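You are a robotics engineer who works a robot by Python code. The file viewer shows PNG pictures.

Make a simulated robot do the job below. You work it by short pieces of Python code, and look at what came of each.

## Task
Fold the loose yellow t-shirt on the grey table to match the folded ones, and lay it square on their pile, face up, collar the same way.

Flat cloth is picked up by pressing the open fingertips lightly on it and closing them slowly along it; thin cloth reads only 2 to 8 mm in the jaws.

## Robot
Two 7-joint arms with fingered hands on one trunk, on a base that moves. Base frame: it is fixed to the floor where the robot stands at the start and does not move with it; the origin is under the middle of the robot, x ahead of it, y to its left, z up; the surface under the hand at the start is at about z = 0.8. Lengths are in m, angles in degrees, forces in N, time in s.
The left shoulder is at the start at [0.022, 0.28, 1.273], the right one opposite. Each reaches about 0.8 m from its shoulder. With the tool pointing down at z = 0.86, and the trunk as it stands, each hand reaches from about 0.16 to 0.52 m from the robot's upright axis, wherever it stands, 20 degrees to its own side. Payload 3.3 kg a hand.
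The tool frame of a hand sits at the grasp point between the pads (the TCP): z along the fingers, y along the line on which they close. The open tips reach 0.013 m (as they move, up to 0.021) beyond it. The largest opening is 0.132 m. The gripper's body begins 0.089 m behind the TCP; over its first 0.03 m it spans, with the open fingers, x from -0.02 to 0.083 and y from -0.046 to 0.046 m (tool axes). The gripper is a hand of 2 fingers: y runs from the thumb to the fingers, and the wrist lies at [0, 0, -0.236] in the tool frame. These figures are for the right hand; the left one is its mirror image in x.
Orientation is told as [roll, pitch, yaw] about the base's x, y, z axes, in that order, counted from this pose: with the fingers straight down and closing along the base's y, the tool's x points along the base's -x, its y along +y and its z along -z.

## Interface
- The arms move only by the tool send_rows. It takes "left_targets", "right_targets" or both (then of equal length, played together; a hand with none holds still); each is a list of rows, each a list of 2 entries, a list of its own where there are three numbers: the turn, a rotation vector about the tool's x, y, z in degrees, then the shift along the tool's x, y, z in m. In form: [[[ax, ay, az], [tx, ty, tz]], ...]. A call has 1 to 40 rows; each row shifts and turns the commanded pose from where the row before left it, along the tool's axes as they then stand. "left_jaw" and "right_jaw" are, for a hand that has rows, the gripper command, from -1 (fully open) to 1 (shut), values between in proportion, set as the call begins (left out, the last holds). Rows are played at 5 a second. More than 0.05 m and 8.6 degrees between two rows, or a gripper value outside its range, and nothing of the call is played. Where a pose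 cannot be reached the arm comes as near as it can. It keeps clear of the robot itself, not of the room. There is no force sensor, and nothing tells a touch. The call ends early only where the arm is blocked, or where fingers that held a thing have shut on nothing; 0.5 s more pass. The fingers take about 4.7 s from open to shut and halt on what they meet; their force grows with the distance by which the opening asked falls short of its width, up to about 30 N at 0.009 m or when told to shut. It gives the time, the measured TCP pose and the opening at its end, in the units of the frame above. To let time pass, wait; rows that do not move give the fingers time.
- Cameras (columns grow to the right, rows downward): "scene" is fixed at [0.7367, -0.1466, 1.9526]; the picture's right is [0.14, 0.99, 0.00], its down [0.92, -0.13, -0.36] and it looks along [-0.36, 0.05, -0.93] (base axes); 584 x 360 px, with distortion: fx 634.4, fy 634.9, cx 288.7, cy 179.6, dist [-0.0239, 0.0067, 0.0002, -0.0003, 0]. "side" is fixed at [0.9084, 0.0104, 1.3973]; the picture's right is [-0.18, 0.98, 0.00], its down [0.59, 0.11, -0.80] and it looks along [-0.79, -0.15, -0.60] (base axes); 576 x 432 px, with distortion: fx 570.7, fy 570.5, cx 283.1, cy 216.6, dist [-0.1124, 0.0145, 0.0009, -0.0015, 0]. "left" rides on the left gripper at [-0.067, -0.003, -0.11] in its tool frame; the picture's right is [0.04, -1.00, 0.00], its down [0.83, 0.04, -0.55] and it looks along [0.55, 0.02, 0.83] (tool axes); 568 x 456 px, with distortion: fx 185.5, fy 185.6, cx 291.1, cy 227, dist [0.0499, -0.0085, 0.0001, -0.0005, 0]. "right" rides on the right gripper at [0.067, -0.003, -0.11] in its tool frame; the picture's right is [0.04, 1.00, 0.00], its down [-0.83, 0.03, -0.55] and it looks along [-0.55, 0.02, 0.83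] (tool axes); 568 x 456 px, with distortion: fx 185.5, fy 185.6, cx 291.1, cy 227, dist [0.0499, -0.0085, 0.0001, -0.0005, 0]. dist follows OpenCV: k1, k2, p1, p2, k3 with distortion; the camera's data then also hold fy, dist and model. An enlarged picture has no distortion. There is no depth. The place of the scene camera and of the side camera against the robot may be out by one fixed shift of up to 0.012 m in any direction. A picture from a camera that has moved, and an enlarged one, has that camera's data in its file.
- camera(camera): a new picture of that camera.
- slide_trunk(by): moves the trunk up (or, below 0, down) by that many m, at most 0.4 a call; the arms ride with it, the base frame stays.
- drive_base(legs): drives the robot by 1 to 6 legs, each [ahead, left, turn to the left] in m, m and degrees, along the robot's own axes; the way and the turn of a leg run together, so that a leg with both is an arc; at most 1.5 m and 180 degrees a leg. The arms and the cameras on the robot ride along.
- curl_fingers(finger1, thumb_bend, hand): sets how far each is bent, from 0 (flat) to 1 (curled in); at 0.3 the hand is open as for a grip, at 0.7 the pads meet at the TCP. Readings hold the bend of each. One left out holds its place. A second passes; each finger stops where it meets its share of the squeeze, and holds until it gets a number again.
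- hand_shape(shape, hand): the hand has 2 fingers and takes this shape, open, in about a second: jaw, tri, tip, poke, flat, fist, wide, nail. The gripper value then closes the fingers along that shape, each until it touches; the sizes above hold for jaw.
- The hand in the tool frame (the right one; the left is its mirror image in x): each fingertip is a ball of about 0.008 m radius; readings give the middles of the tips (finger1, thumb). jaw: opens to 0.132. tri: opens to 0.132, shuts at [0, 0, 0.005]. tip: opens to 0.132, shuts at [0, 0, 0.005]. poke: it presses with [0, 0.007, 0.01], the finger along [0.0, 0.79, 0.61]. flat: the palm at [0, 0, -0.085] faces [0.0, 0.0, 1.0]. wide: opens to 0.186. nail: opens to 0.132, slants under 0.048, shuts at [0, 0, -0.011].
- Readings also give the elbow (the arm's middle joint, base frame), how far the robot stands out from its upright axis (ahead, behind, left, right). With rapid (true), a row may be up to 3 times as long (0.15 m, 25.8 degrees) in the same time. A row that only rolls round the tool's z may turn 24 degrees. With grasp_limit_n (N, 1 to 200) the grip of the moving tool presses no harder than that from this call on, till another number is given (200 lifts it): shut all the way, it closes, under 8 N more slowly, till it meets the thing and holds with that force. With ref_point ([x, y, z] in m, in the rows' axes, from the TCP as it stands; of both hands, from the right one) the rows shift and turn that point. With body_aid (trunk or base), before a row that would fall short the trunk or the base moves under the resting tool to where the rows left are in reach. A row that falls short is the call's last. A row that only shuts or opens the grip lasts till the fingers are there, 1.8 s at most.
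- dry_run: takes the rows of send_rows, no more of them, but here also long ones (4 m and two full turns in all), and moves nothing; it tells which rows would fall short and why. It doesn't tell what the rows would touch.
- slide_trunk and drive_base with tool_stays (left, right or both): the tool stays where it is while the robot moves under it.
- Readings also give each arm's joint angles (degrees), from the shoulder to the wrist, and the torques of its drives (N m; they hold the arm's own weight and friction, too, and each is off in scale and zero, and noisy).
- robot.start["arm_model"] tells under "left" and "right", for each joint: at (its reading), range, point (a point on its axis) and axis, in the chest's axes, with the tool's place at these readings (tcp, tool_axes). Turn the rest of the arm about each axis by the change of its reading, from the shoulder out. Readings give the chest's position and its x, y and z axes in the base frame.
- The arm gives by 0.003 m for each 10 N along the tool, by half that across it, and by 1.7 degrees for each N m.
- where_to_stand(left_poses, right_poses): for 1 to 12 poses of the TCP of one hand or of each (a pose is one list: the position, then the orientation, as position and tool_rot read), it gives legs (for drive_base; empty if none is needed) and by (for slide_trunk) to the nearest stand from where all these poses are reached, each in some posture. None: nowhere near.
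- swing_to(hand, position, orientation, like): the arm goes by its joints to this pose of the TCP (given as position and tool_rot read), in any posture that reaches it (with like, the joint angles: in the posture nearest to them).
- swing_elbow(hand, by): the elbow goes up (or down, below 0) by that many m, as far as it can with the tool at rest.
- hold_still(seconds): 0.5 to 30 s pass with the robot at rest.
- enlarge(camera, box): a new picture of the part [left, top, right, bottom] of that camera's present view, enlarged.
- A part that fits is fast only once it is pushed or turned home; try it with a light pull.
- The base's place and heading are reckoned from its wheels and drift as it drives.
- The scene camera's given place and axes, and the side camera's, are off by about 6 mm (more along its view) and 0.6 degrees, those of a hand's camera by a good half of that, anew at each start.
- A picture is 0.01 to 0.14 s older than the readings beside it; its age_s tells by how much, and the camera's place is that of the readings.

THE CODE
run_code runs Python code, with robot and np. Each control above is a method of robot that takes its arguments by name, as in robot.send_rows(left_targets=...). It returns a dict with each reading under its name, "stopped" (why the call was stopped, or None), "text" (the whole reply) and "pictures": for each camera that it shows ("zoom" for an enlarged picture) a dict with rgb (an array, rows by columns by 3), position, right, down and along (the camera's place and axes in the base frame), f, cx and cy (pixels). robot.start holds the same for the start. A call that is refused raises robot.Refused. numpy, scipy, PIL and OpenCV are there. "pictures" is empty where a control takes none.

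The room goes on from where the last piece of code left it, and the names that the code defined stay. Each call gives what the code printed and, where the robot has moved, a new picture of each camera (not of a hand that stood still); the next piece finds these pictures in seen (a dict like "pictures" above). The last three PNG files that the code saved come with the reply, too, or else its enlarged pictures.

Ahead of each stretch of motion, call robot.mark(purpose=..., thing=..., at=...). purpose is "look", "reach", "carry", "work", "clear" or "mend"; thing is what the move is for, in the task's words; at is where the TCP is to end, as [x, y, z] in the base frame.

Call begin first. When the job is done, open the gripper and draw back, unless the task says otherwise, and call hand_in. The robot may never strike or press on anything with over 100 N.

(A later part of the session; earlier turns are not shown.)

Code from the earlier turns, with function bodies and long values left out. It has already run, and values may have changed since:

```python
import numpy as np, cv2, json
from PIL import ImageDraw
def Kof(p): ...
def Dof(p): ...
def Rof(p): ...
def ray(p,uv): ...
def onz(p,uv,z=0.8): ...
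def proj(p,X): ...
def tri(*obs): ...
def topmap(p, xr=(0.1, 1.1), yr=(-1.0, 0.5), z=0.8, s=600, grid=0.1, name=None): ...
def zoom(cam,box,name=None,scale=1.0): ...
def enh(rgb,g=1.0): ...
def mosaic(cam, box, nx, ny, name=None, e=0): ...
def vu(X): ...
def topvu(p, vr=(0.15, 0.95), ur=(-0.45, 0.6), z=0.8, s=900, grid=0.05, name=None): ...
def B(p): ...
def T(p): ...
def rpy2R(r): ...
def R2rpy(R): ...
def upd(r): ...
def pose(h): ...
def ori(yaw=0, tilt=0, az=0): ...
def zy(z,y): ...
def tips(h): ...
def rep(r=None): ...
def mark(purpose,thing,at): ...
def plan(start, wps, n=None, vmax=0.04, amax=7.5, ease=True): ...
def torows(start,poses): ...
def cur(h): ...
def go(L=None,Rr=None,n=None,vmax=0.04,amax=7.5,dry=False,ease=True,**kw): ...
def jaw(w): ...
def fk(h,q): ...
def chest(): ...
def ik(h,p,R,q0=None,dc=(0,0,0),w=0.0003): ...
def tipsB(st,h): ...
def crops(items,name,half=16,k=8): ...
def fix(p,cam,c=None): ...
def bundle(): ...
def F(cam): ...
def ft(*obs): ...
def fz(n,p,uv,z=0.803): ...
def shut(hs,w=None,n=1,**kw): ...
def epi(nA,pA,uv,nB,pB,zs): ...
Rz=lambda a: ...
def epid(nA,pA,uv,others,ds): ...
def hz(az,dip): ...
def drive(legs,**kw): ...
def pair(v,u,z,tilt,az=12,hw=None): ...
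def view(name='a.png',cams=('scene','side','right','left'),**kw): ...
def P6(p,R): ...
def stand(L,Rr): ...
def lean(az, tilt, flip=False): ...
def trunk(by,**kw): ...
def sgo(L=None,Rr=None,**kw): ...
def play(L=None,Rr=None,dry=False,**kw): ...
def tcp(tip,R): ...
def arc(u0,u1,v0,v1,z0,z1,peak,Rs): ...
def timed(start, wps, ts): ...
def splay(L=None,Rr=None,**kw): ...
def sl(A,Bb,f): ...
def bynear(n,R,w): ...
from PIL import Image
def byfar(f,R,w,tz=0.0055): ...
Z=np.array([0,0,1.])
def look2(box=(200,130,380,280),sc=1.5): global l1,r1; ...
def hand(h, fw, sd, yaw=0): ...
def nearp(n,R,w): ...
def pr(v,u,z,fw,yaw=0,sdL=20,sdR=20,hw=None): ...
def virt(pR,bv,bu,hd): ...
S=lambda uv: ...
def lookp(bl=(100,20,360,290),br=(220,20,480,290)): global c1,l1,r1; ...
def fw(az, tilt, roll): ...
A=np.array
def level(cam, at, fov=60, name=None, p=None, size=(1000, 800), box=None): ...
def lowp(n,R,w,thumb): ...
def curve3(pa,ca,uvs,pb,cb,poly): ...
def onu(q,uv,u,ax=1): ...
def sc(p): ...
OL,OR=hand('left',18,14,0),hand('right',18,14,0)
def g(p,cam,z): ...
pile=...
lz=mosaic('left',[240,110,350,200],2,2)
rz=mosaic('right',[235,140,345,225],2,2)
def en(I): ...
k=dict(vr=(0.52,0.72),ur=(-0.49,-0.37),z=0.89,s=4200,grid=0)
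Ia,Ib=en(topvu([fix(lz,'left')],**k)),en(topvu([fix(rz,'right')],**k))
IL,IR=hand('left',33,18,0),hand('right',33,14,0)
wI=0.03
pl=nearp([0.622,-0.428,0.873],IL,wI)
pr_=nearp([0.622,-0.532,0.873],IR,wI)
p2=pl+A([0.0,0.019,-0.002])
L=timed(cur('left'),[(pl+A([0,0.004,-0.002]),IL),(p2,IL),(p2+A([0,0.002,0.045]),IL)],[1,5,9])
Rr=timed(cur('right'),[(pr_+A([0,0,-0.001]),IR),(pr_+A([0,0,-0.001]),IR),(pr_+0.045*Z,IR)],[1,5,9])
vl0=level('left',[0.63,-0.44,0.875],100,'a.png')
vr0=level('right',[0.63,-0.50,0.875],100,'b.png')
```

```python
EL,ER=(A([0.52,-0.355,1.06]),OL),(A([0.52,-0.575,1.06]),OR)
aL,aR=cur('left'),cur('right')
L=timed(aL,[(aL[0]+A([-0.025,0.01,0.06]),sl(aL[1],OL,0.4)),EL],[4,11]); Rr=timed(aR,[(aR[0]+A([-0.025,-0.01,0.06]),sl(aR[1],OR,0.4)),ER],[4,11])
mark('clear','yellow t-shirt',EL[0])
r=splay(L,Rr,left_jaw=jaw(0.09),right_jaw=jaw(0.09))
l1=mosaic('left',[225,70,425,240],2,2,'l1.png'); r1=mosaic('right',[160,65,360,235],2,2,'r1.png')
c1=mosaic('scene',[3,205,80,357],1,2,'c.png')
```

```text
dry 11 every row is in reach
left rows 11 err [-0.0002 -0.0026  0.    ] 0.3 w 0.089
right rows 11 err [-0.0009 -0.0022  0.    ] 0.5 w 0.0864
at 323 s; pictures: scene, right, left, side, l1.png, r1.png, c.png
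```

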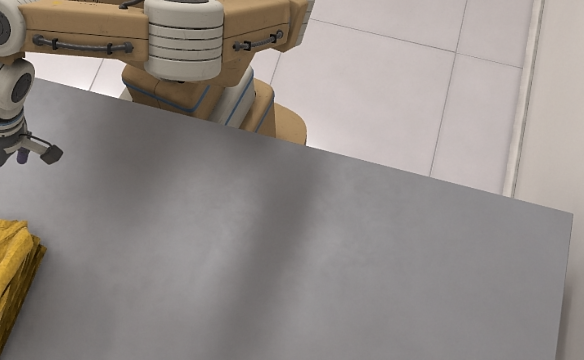

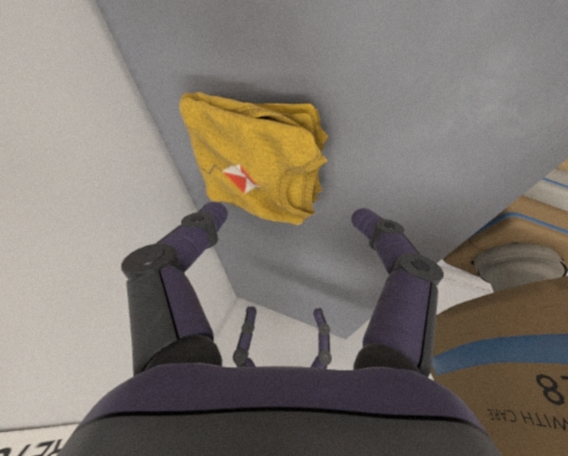

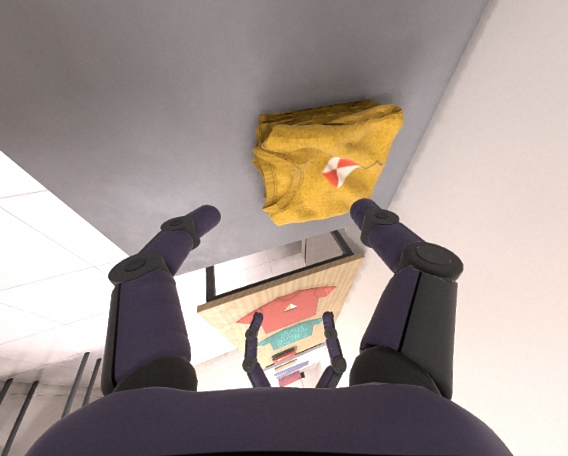

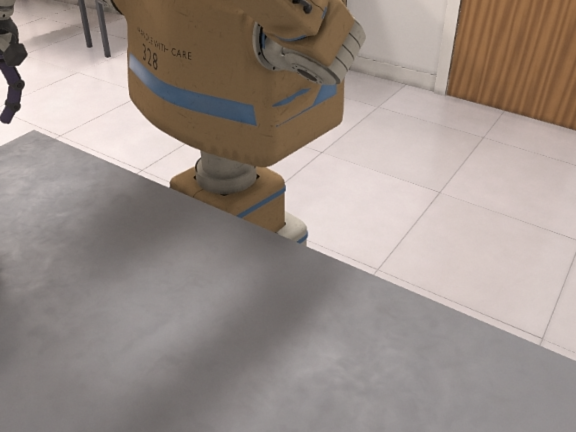

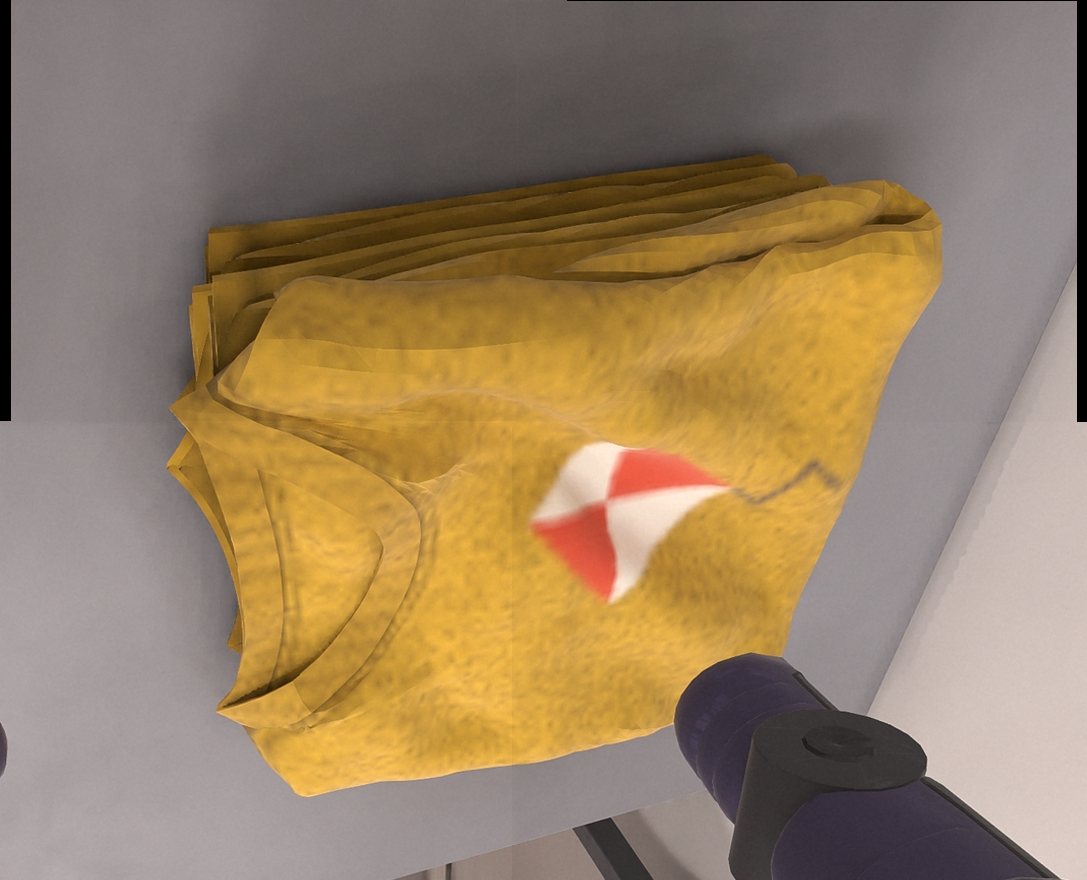

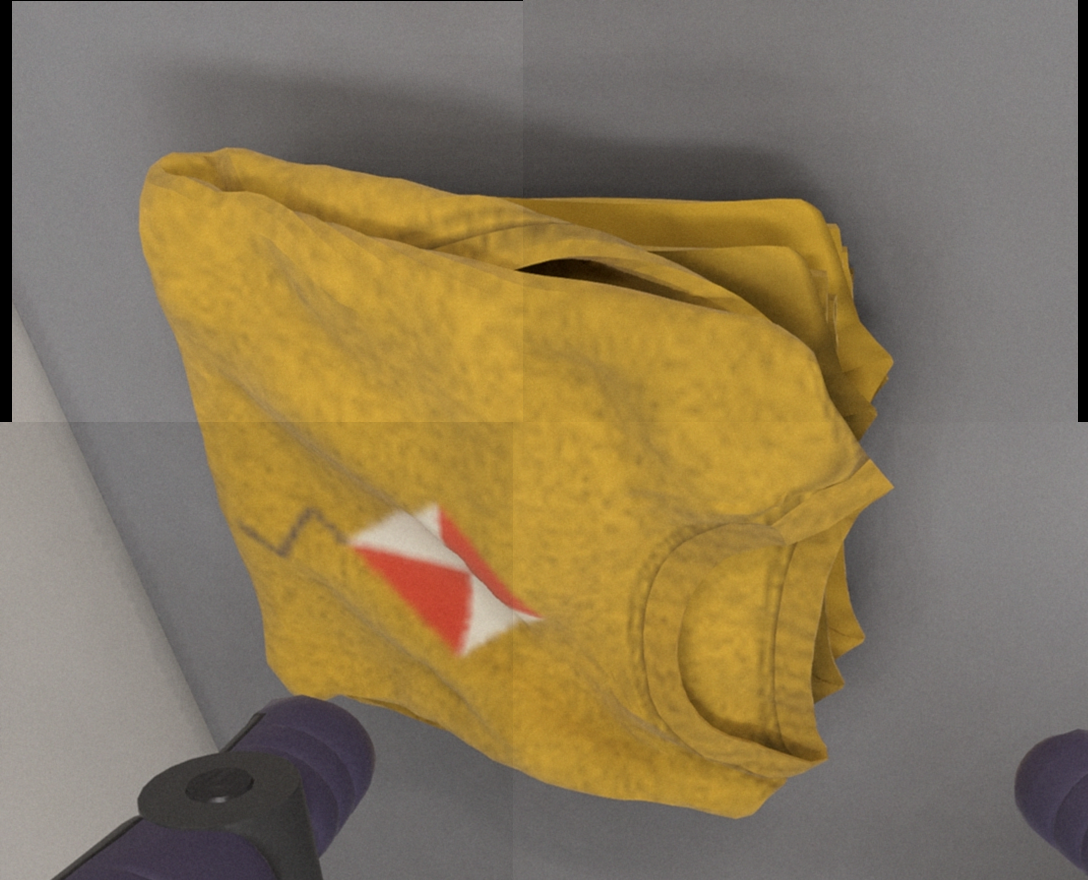

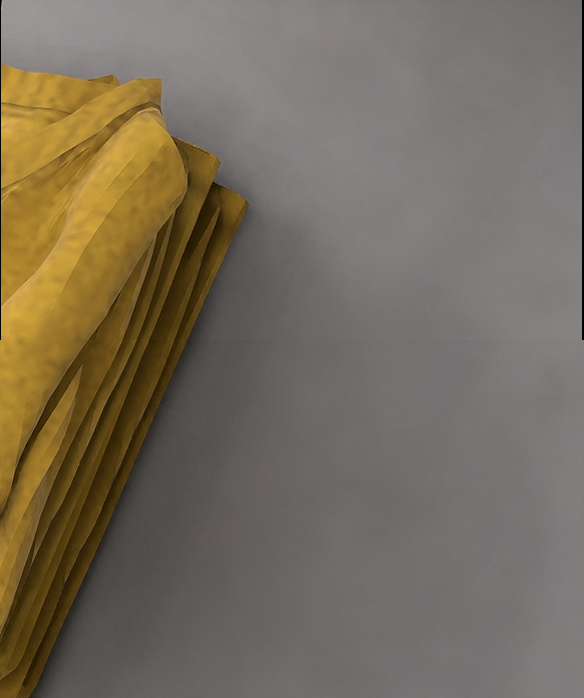

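```python
for nm,ul,ur in [('print centre',(607,501),(471,573)),('print far',(735,487),(347,543)),('print near',(529,523),(545,619)),('print right',(612,604),(437,504)),('tail1',(755,501),(314,511)),('tail2',(815,464),(284,553)),('L collar tip',(170,407),(828,758)),('R collar tip',(217,711),(893,487)),('neck front',(420,540),(645,635)),('R shoulder',(300,795),(811,350)),('L shoulder top',(245,350),(745,817)),('far left',(938,228),(285,688))]:
    print(nm,ft(('left',l1,ul),('right',r1,ur)))
cs=sc(c1)
print('L shoulder',ft(('left',l1,(288,281)),('v',cs,(187,190))))
print('pile corners',fz('left',l1,(209,229),0.803),fz('left',l1,(772,156),0.808),'2nd',fz('right',r1,(810,203),0.833))
Ia=topvu([fix(l1,'left')],vr=(0.49,0.82),ur=(-0.63,-0.32),z=0.878,s=1900,grid=0.02); Ib=topvu([fix(r1,'right')],vr=(0.49,0.82),ur=(-0.63,-0.32),z=0.878,s=1900,grid=0.02)
Wd=Image.new('RGB',(Ia.width*2,Ia.height)); Wd.paste(Ia,(0,0)); Wd.paste(Ib,(Ia.width,0)); d=ImageDraw.Draw(Wd)
for k in (0,1): d.line([(k*Ia.width+(-0.32-u)*1900,(0.82-v)*1900) for v,u in pile],fill=(255,0,0),width=2)
Wd.save('a.png')
lz=mosaic('left',[245,95,400,225],3,2); rz=mosaic('right',[175,88,335,228],3,2)
k=dict(vr=(0.51,0.79),ur=(-0.59,-0.36),z=0.885,s=2800,grid=0)
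Image.fromarray(np.hstack([en(topvu([fix(lz,'left')],**k)),en(topvu([fix(rz,'right')],**k))])).save('b.png')
print(T(lz['position']),T(rz['position']))
```

```text
print centre (array([ 0.6723, -0.4557,  0.8706]), [0.0016, 0.0016])
print far (array([ 0.7234, -0.4587,  0.8747]), [0.0019, 0.0019])
print near (array([ 0.6367, -0.451 ,  0.8807]), [0.0011, 0.0011])
print right (array([ 0.6727, -0.4916,  0.8845]), [0.0018, 0.0018])
tail1 (array([ 0.7363, -0.4684,  0.8727]), [0.0017, 0.0017])
tail2 (array([ 0.7501, -0.4515,  0.8812]), [0.0025, 0.0025])
L collar tip (array([ 0.5256, -0.3991,  0.8594]), [0.0004, 0.0004])
R collar tip (array([ 0.5211, -0.5183,  0.8605]), [0.0006, 0.0006])
neck front (array([ 0.5984, -0.4514,  0.8763]), [0.0009, 0.0009])
R shoulder (array([ 0.5477, -0.5605,  0.8757]), [0.0006, 0.0006])
L shoulder top (array([ 0.549 , -0.3774,  0.8822]), [0.0026, 0.0026])
far left (array([ 0.7718, -0.3767,  0.8808]), [0.0003, 0.0003])
L shoulder (array([ 0.5667, -0.3717,  0.8552]), [0.0005, 0.0005])
pile corners [ 0.5547 -0.3706  0.803 ] [ 0.7596 -0.372   0.808 ] 2nd [ 0.5625 -0.5833  0.833 ]
[ 0.49494143 -0.26731353  1.1481    ] [ 0.49198896 -0.66955249  1.1452    ]
at 323 s; pictures: a.png, b.png
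```

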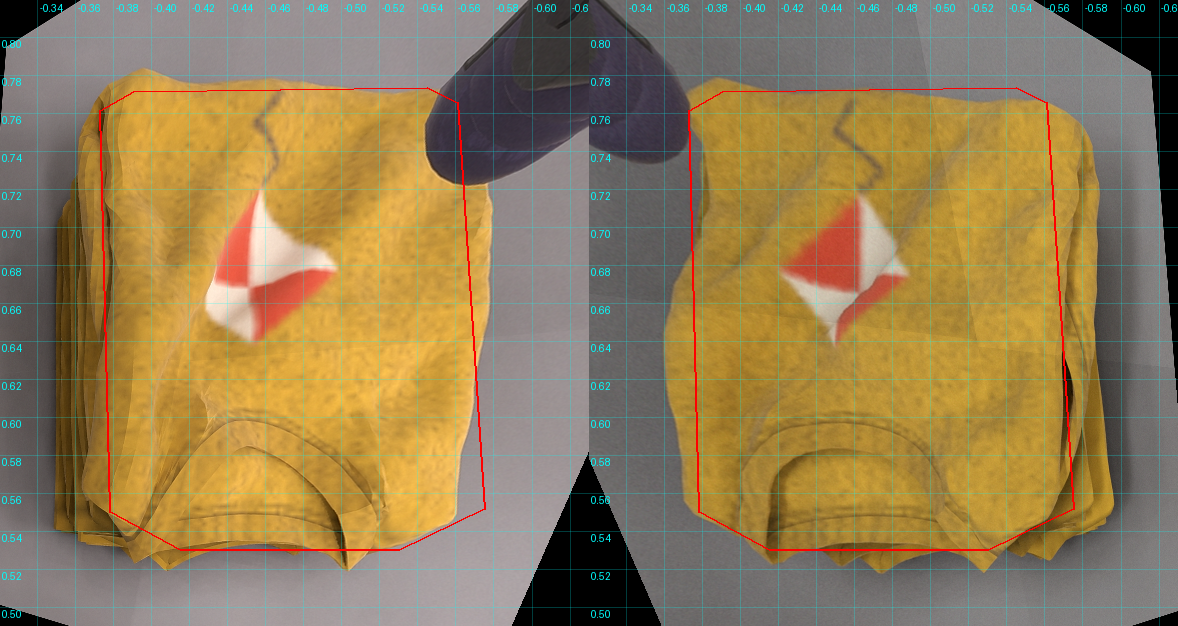

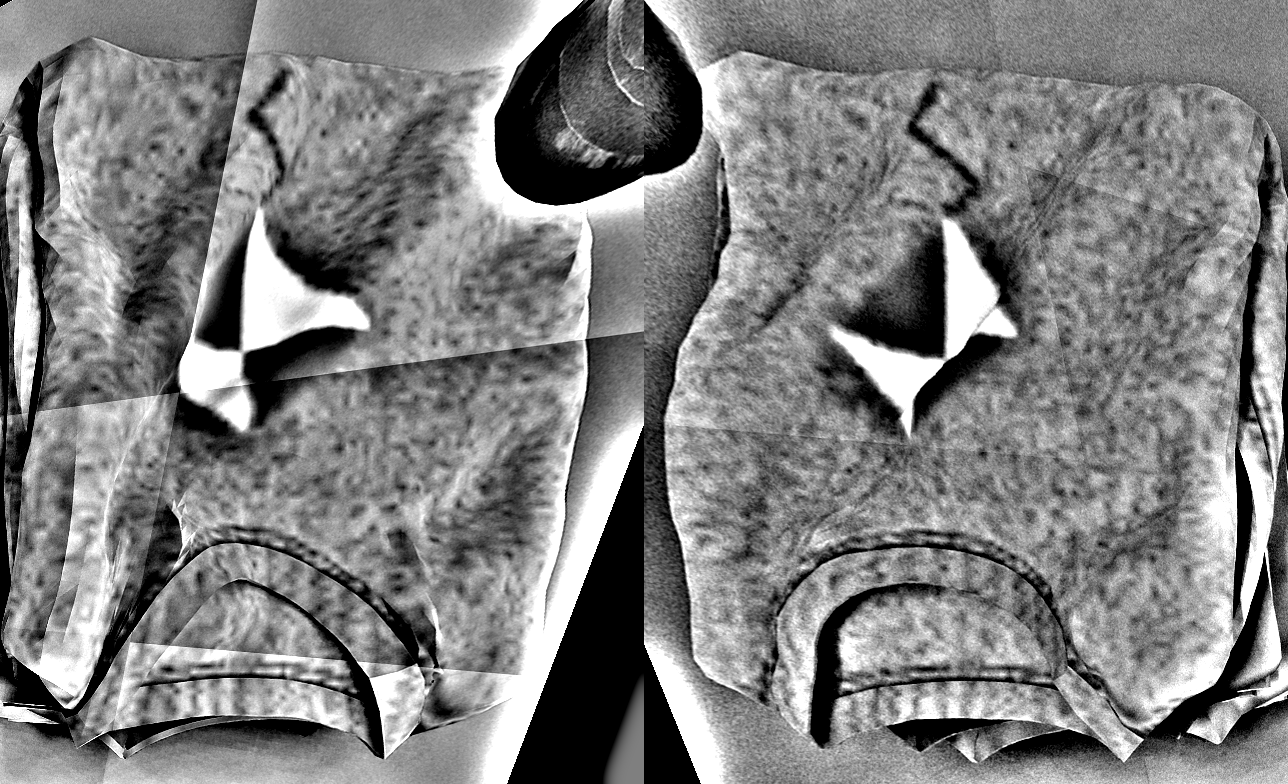

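```python
GQ=hand('right',33,18,0); w0=0.036
n1=nearp([0.521,-0.548,0.8645],GQ,w0)
aR=cur('right')
Rr=timed(aR,[(n1+A([-0.004,-0.003,0.05]),GQ),(n1,GQ)],[7,12])
mark('reach','yellow t-shirt',n1+A([0.027,0,0]))
r=splay(None,Rr,right_jaw=jaw(w0))
print(tips('right'))
vr1=level('right',[0.55,-0.55,0.868],50,'a.png')
print(T(vr1['position']))
```

```text
dry 12 every row is in reach
right rows 12 err [ 0.0001 -0.0017  0.0002] 0.4 w 0.035
[array([ 0.52097701, -0.5495645 ,  0.86489442]), array([ 0.56436299, -0.54957112,  0.8926463 ])]
[ 0.49475066 -0.64903807  0.95471327]
at 327 s; pictures: scene, right, side, a.png
```

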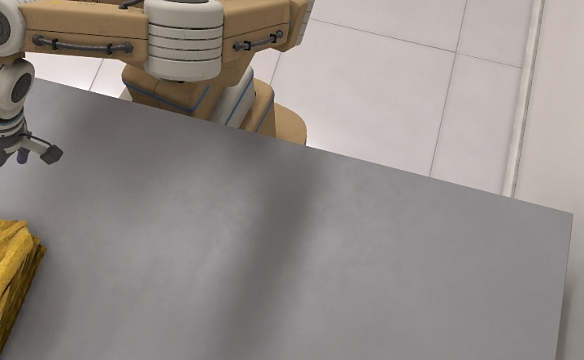

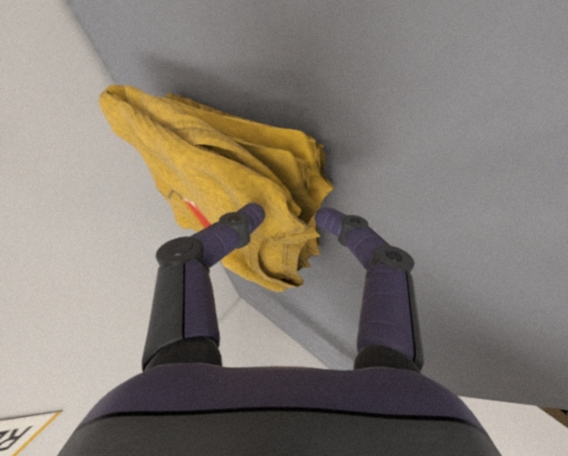

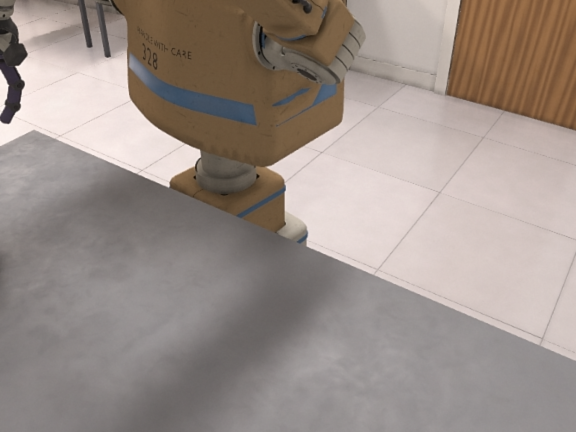

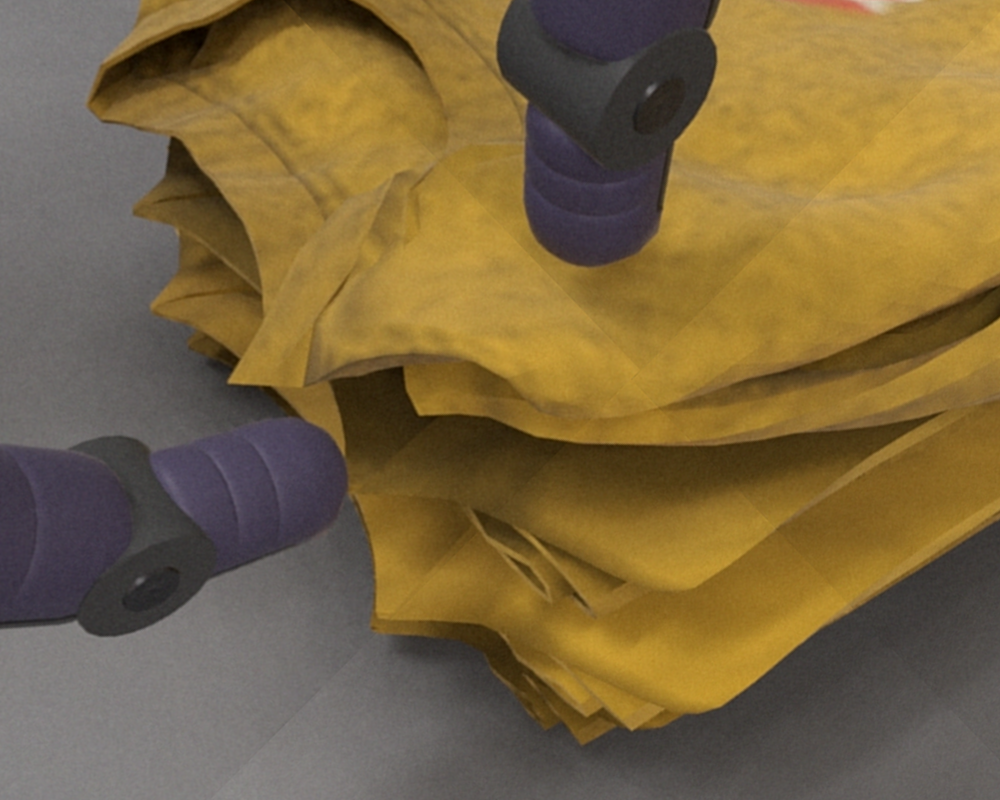

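```python
n2=nearp([0.547,-0.545,0.8675],GQ,w0); n3=nearp([0.549,-0.545,0.872],GQ,0.003)
r=sgo(Rr=[(n2,GQ)],n=3)
Rr=[(n2+(n3-n2)*f,GQ) for f in (0.1,0.28,0.46,0.64,0.82,1,1,1)]
r=splay(None,Rr,right_jaw=1.0,grasp_limit_n=12)
print(tips('right'))
n4=n3+A([0.0,-0.015,0.006])
mark('work','yellow t-shirt',n4)
r=splay(None,timed(cur('right'),[(n3+A([0,-0.005,0.01]),GQ),(n4,GQ)],[2,5]))
print(tips('right'))
vr1=level('right',[0.57,-0.53,0.868],75,'a.png')
l2=mosaic('left',[225,70,425,240],2,2,'l1.png')
c1=mosaic('scene',[3,205,80,357],1,2,'c.png')
```

```text
dry 3 every row is in reach
right rows 3 err [ 0.0006 -0.0013  0.0002] 0.4 w 0.035
dry 8 every row is in reach
right rows 8 err [ 0.0005 -0.0018  0.0005] 0.4 w 0.0
[array([ 0.5509271 , -0.54652642,  0.8712763 ]), array([ 0.56327654, -0.54641149,  0.88053364])]
dry 5 every row is in reach
right rows 5 err [-0.0001 -0.0019  0.0005] 0.4 w 0.0
[array([ 0.5486449 , -0.5617481 ,  0.87816232]), array([ 0.56281961, -0.56151604,  0.88626872])]
at 331 s; pictures: scene, right, side, a.png, l1.png, c.png
```

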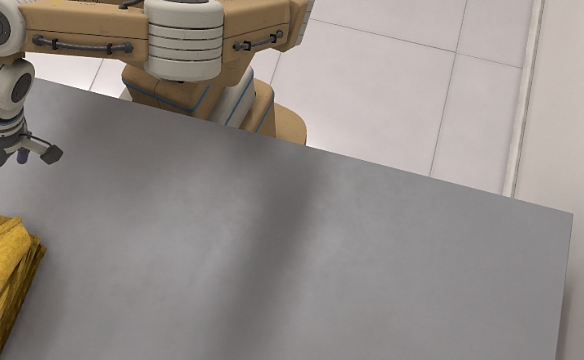

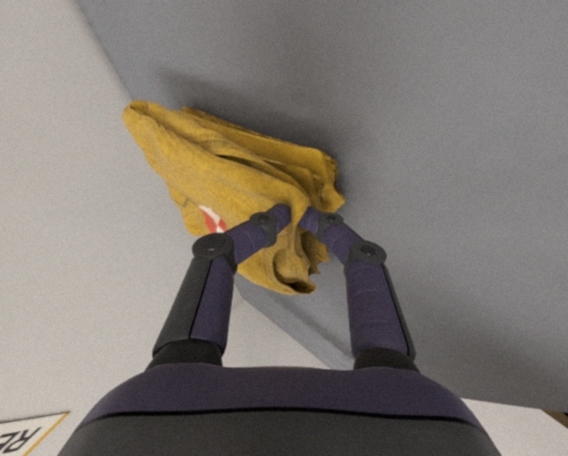

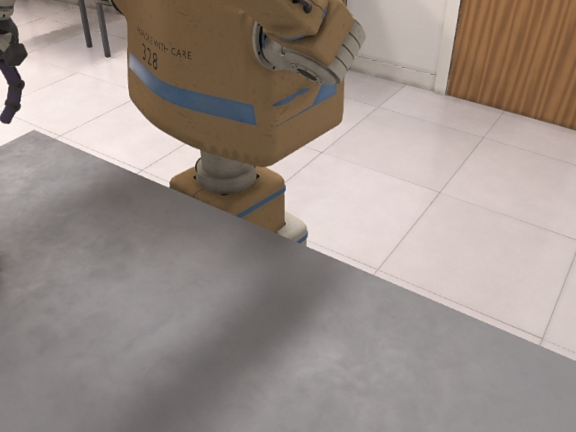

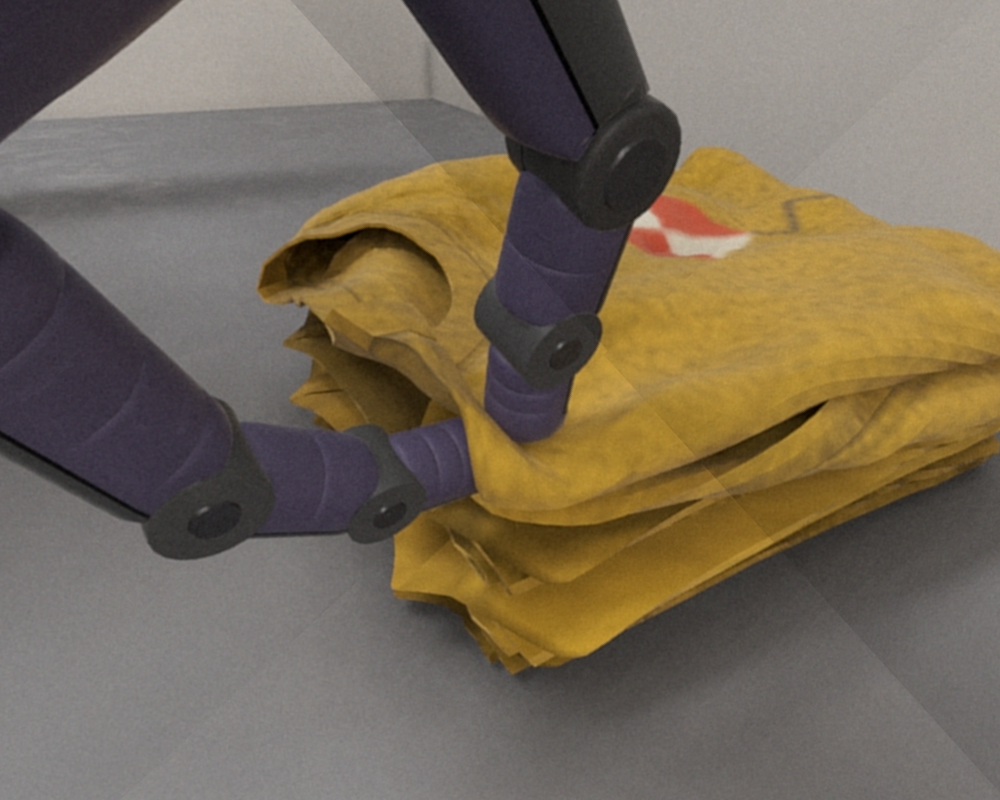

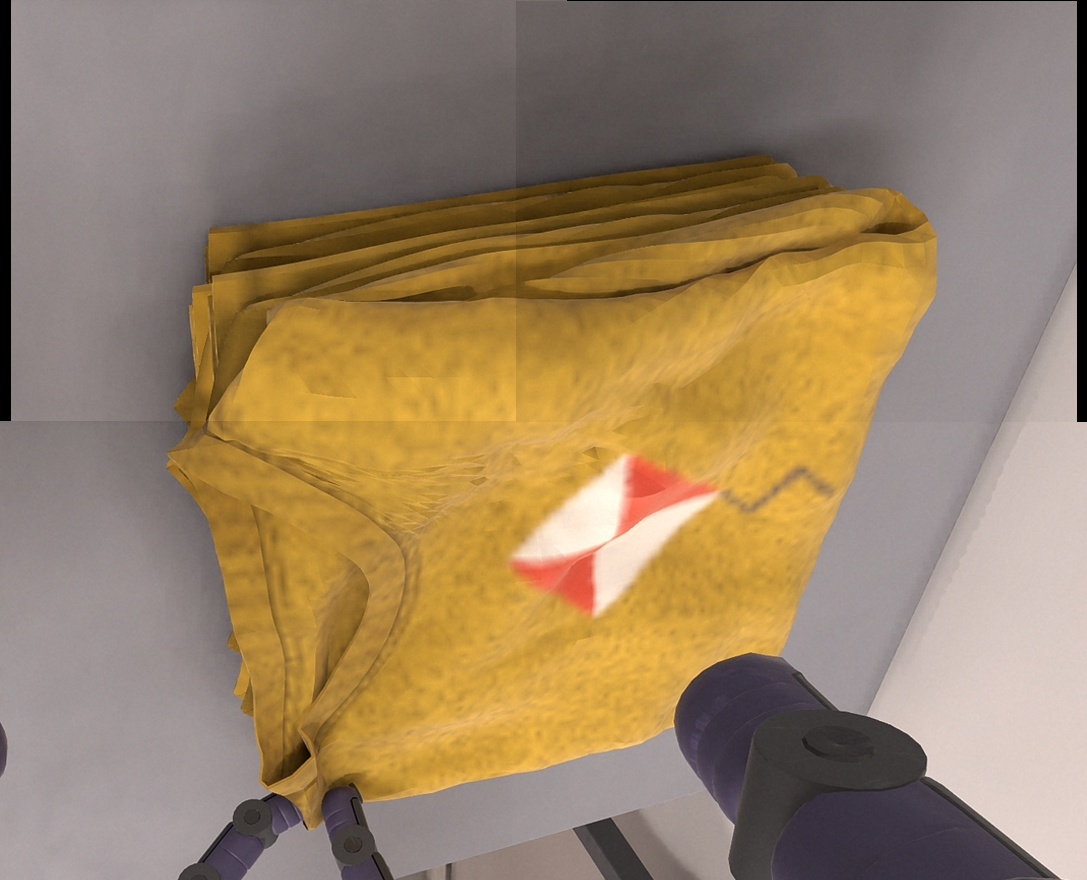

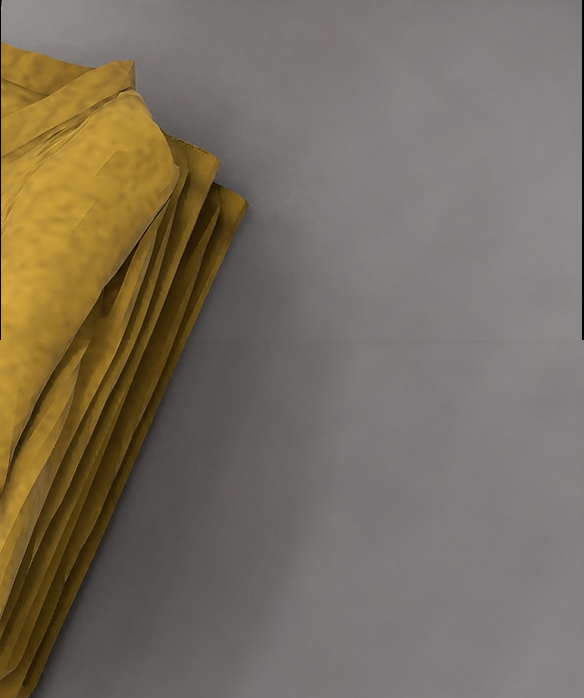

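```python
mark('clear','yellow t-shirt',ER[0])
r=splay(None,timed(cur('right'),[(n4+A([0.001,0,0.001]),GQ),(n4+A([-0.028,0,0.002]),GQ),(n4+A([-0.048,0,0.025]),GQ)],[3,7,9]),right_jaw=jaw(0.028))
r=splay(None,timed(cur('right'),[(n4+A([-0.05,-0.005,0.08]),sl(GQ,OR,0.4)),ER],[4,11]),right_jaw=jaw(0.09))
l1=mosaic('left',[225,70,425,240],2,2,'l1.png'); r1=mosaic('right',[160,65,360,235],2,2,'r1.png')
Ia=topvu([fix(l1,'left')],vr=(0.49,0.82),ur=(-0.63,-0.32),z=0.876,s=1900,grid=0.02); Ib=topvu([fix(r1,'right')],vr=(0.49,0.82),ur=(-0.63,-0.32),z=0.876,s=1900,grid=0.02)
Wd=Image.new('RGB',(Ia.width*2,Ia.height)); Wd.paste(Ia,(0,0)); Wd.paste(Ib,(Ia.width,0)); d=ImageDraw.Draw(Wd)
for k in (0,1): d.line([(k*Ia.width+(-0.32-u)*1900,(0.82-v)*1900) for v,u in pile],fill=(255,0,0),width=2)
Wd.save('a.png')
```

```text
dry 9 every row is in reach
right rows 9 err [-0.0004 -0.0023  0.0001] 0.4 w 0.0298
dry 11 every row is in reach
right rows 11 err [ 0.0002 -0.0026  0.0007] 0.4 w 0.0868
at 337 s; pictures: scene, right, side, l1.png, r1.png, a.png
```

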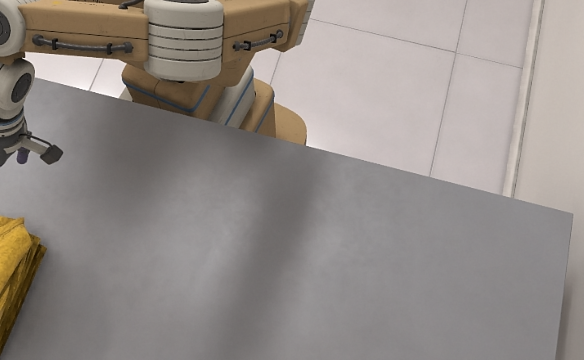

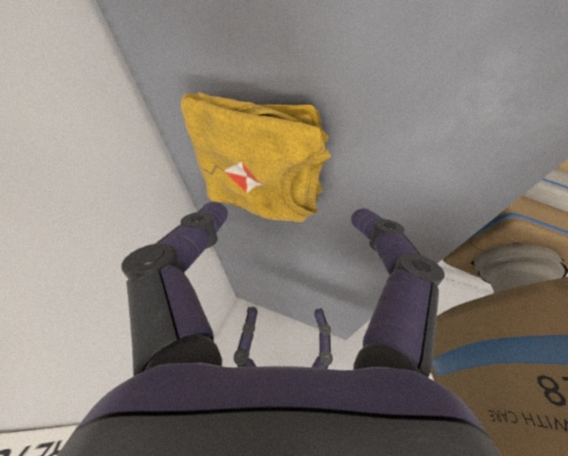

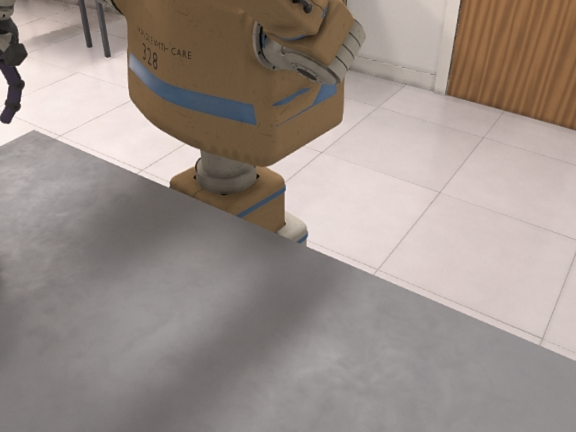

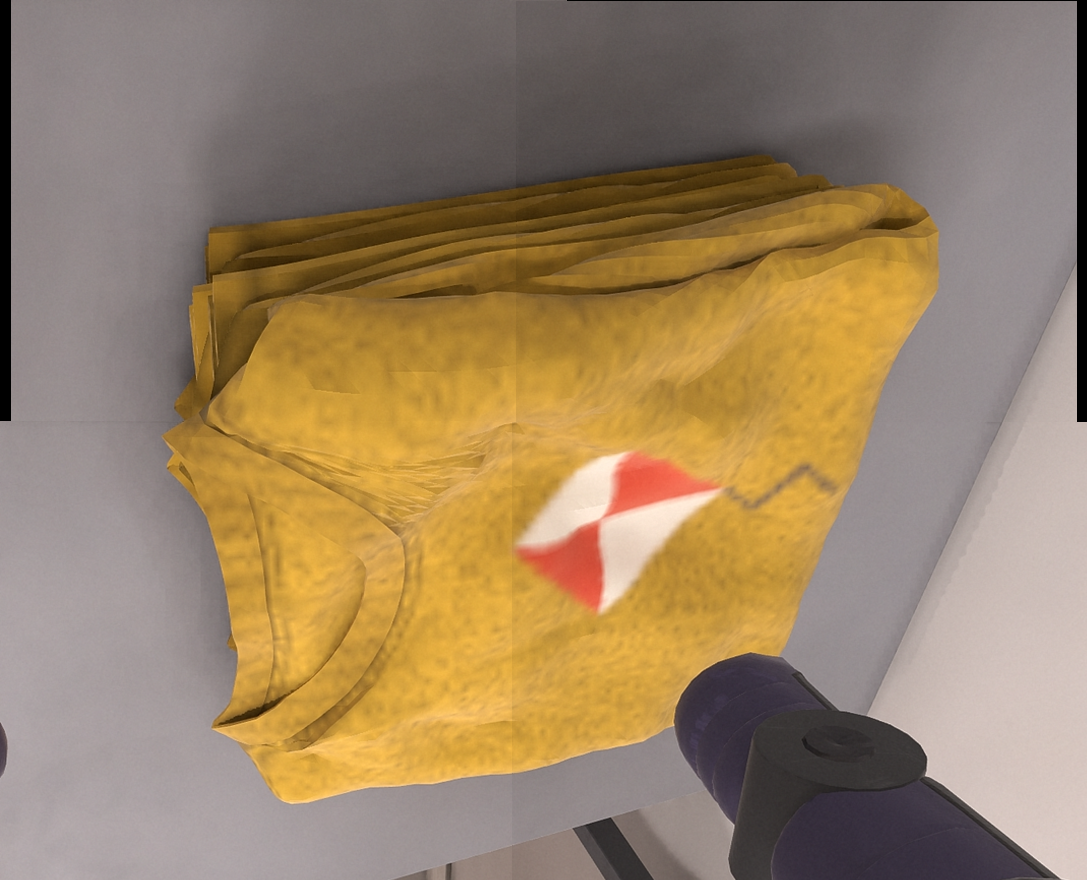

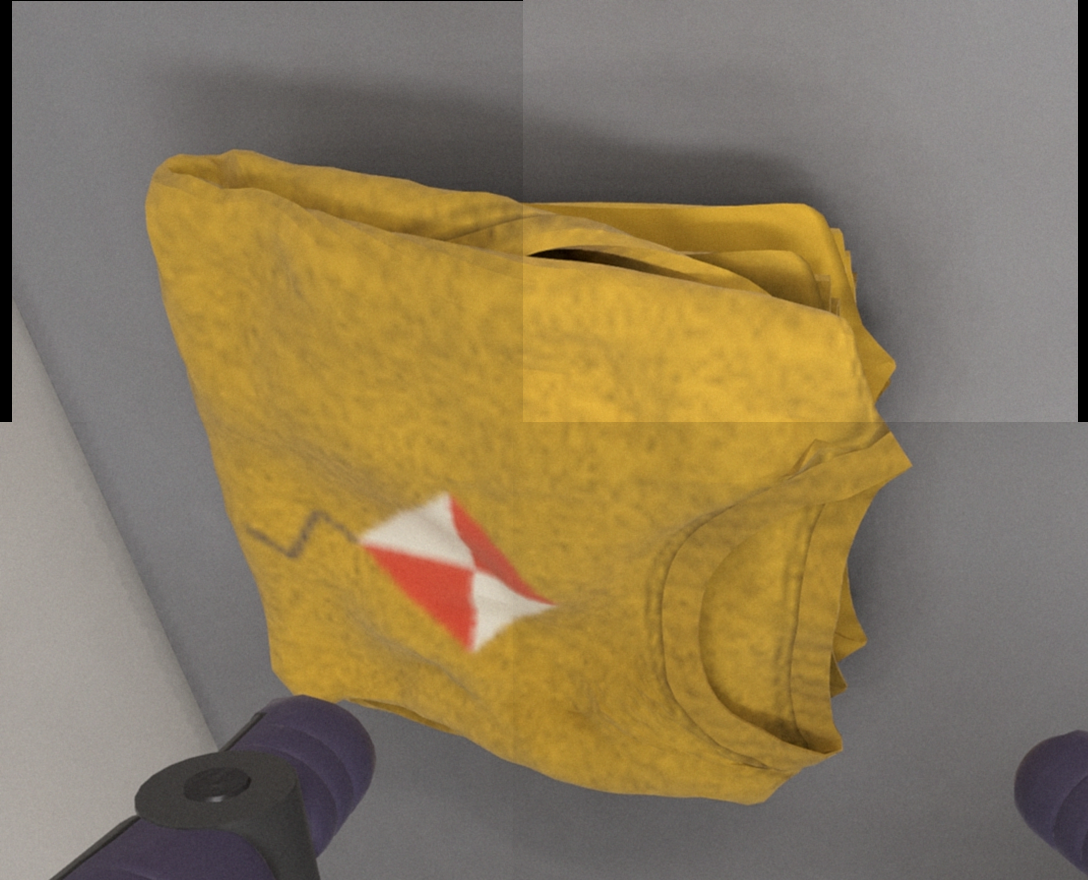

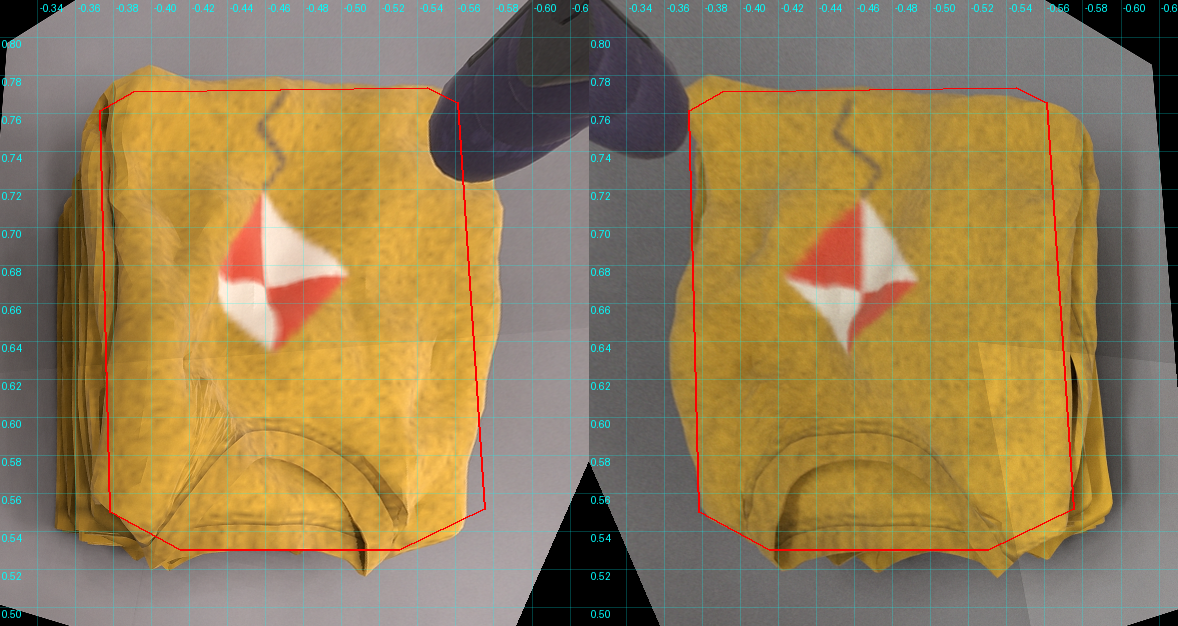

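```python
R_={}
for nm,ul,ur in [('print centre',(600,520),(475,569)),('print far',(728,488),(358,541)),('print near',(514,550),(558,605)),('print right',(600,613),(447,492)),('L collar tip',(162,438),(843,748)),('R collar tip',(212,728),(912,465)),('neck front',(405,570),(662,615)),('R shoulder',(287,802),(845,320)),('far left',(936,232),(290,690))]:
    R_[nm]=ft(('left',l1,ul),('right',r1,ur)); print(nm,R_[nm])
cm=(R_['L collar tip'][0]+R_['R collar tip'][0])/2; d_=R_['print far'][0]-cm
print('axis deg',np.degrees(np.arctan2(d_[1],d_[0])).round(1),'pile axis',np.degrees(np.arctan2(-0.4708+0.473,0.7366-0.531)).round(1))
print('pile corners',fz('left',l1,(209,229),0.803),fz('left',l1,(772,156),0.808))
l3=mosaic('left',[225,70,425,240],2,2)
print('picture change',np.abs(cv2.GaussianBlur(l3['rgb'].astype(np.float32),(0,0),3)-cv2.GaussianBlur(l1['rgb'].astype(np.float32),(0,0),3)).mean().round(2))
rep()
```

```text
print centre (array([ 0.6692, -0.4612,  0.8735]), [0.0012, 0.0012])
print far (array([ 0.7215, -0.4599,  0.8724]), [0.0023, 0.0023])
print near (array([ 0.6315, -0.4601,  0.8813]), [0.001, 0.001])
print right (array([ 0.67  , -0.4966,  0.8823]), [0.0013, 0.0013])
L collar tip (array([ 0.5214, -0.4077,  0.8599]), [0.0003, 0.0003])
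R collar tip (array([ 0.5179, -0.5268,  0.8598]), [0.0006, 0.0006])
neck front (array([ 0.5931, -0.4624,  0.8758]), [0.0008, 0.0008])
R shoulder (array([ 0.5421, -0.5682,  0.8703]), [0.0001, 0.0001])
far left (array([ 0.7705, -0.3776,  0.8811]), [0.0007, 0.0007])
axis deg 2.1 pile axis 0.6
pile corners [ 0.5546 -0.3706  0.803 ] [ 0.7595 -0.3721  0.808 ]
picture change 6.45
left vuz [ 0.5197 -0.3577  1.0599] z [ 0.3  -0.24 -0.92] y [-0.95 -0.   -0.31] w 0.089 q [138.3, 1.7, -103.1, 82.1, -69.6, 27.7, 5.1] elb [ 0.35 -0.08  1.32]
right vuz [ 0.5202 -0.5776  1.0607] z [ 0.3   0.25 -0.92] y [-0.95  0.   -0.31] w 0.0868 q [136.6, 28.2, -110.8, 83.0, -70.2, 34.7, -40.7] elb [ 0.23 -0.73  1.29]
t 337.2 base [ 0.0704 -0.2999] -10.0 chest [ 0.086 -0.303  1.112] [0.56, 0.29, 0.34, 0.47]
at 337 s; pictures: 1040_zoom.png, 1041_zoom.png, 1042_zoom.png
```

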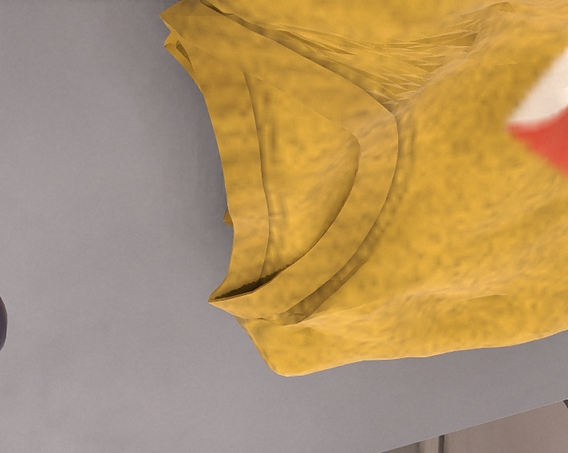

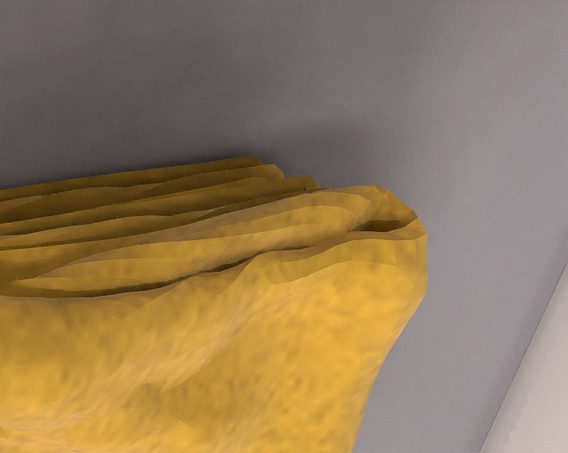

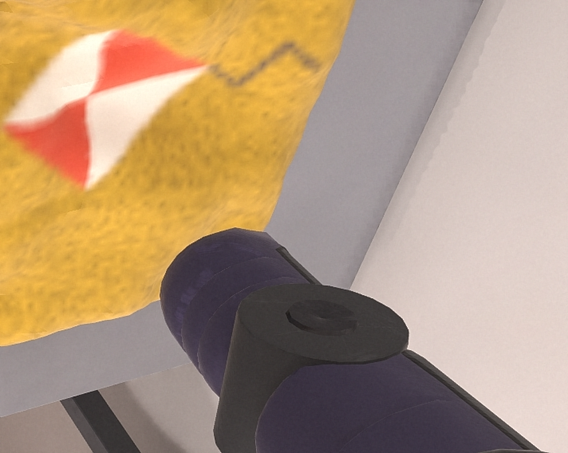

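Request:
hand_in()

```text
Handed in.
```

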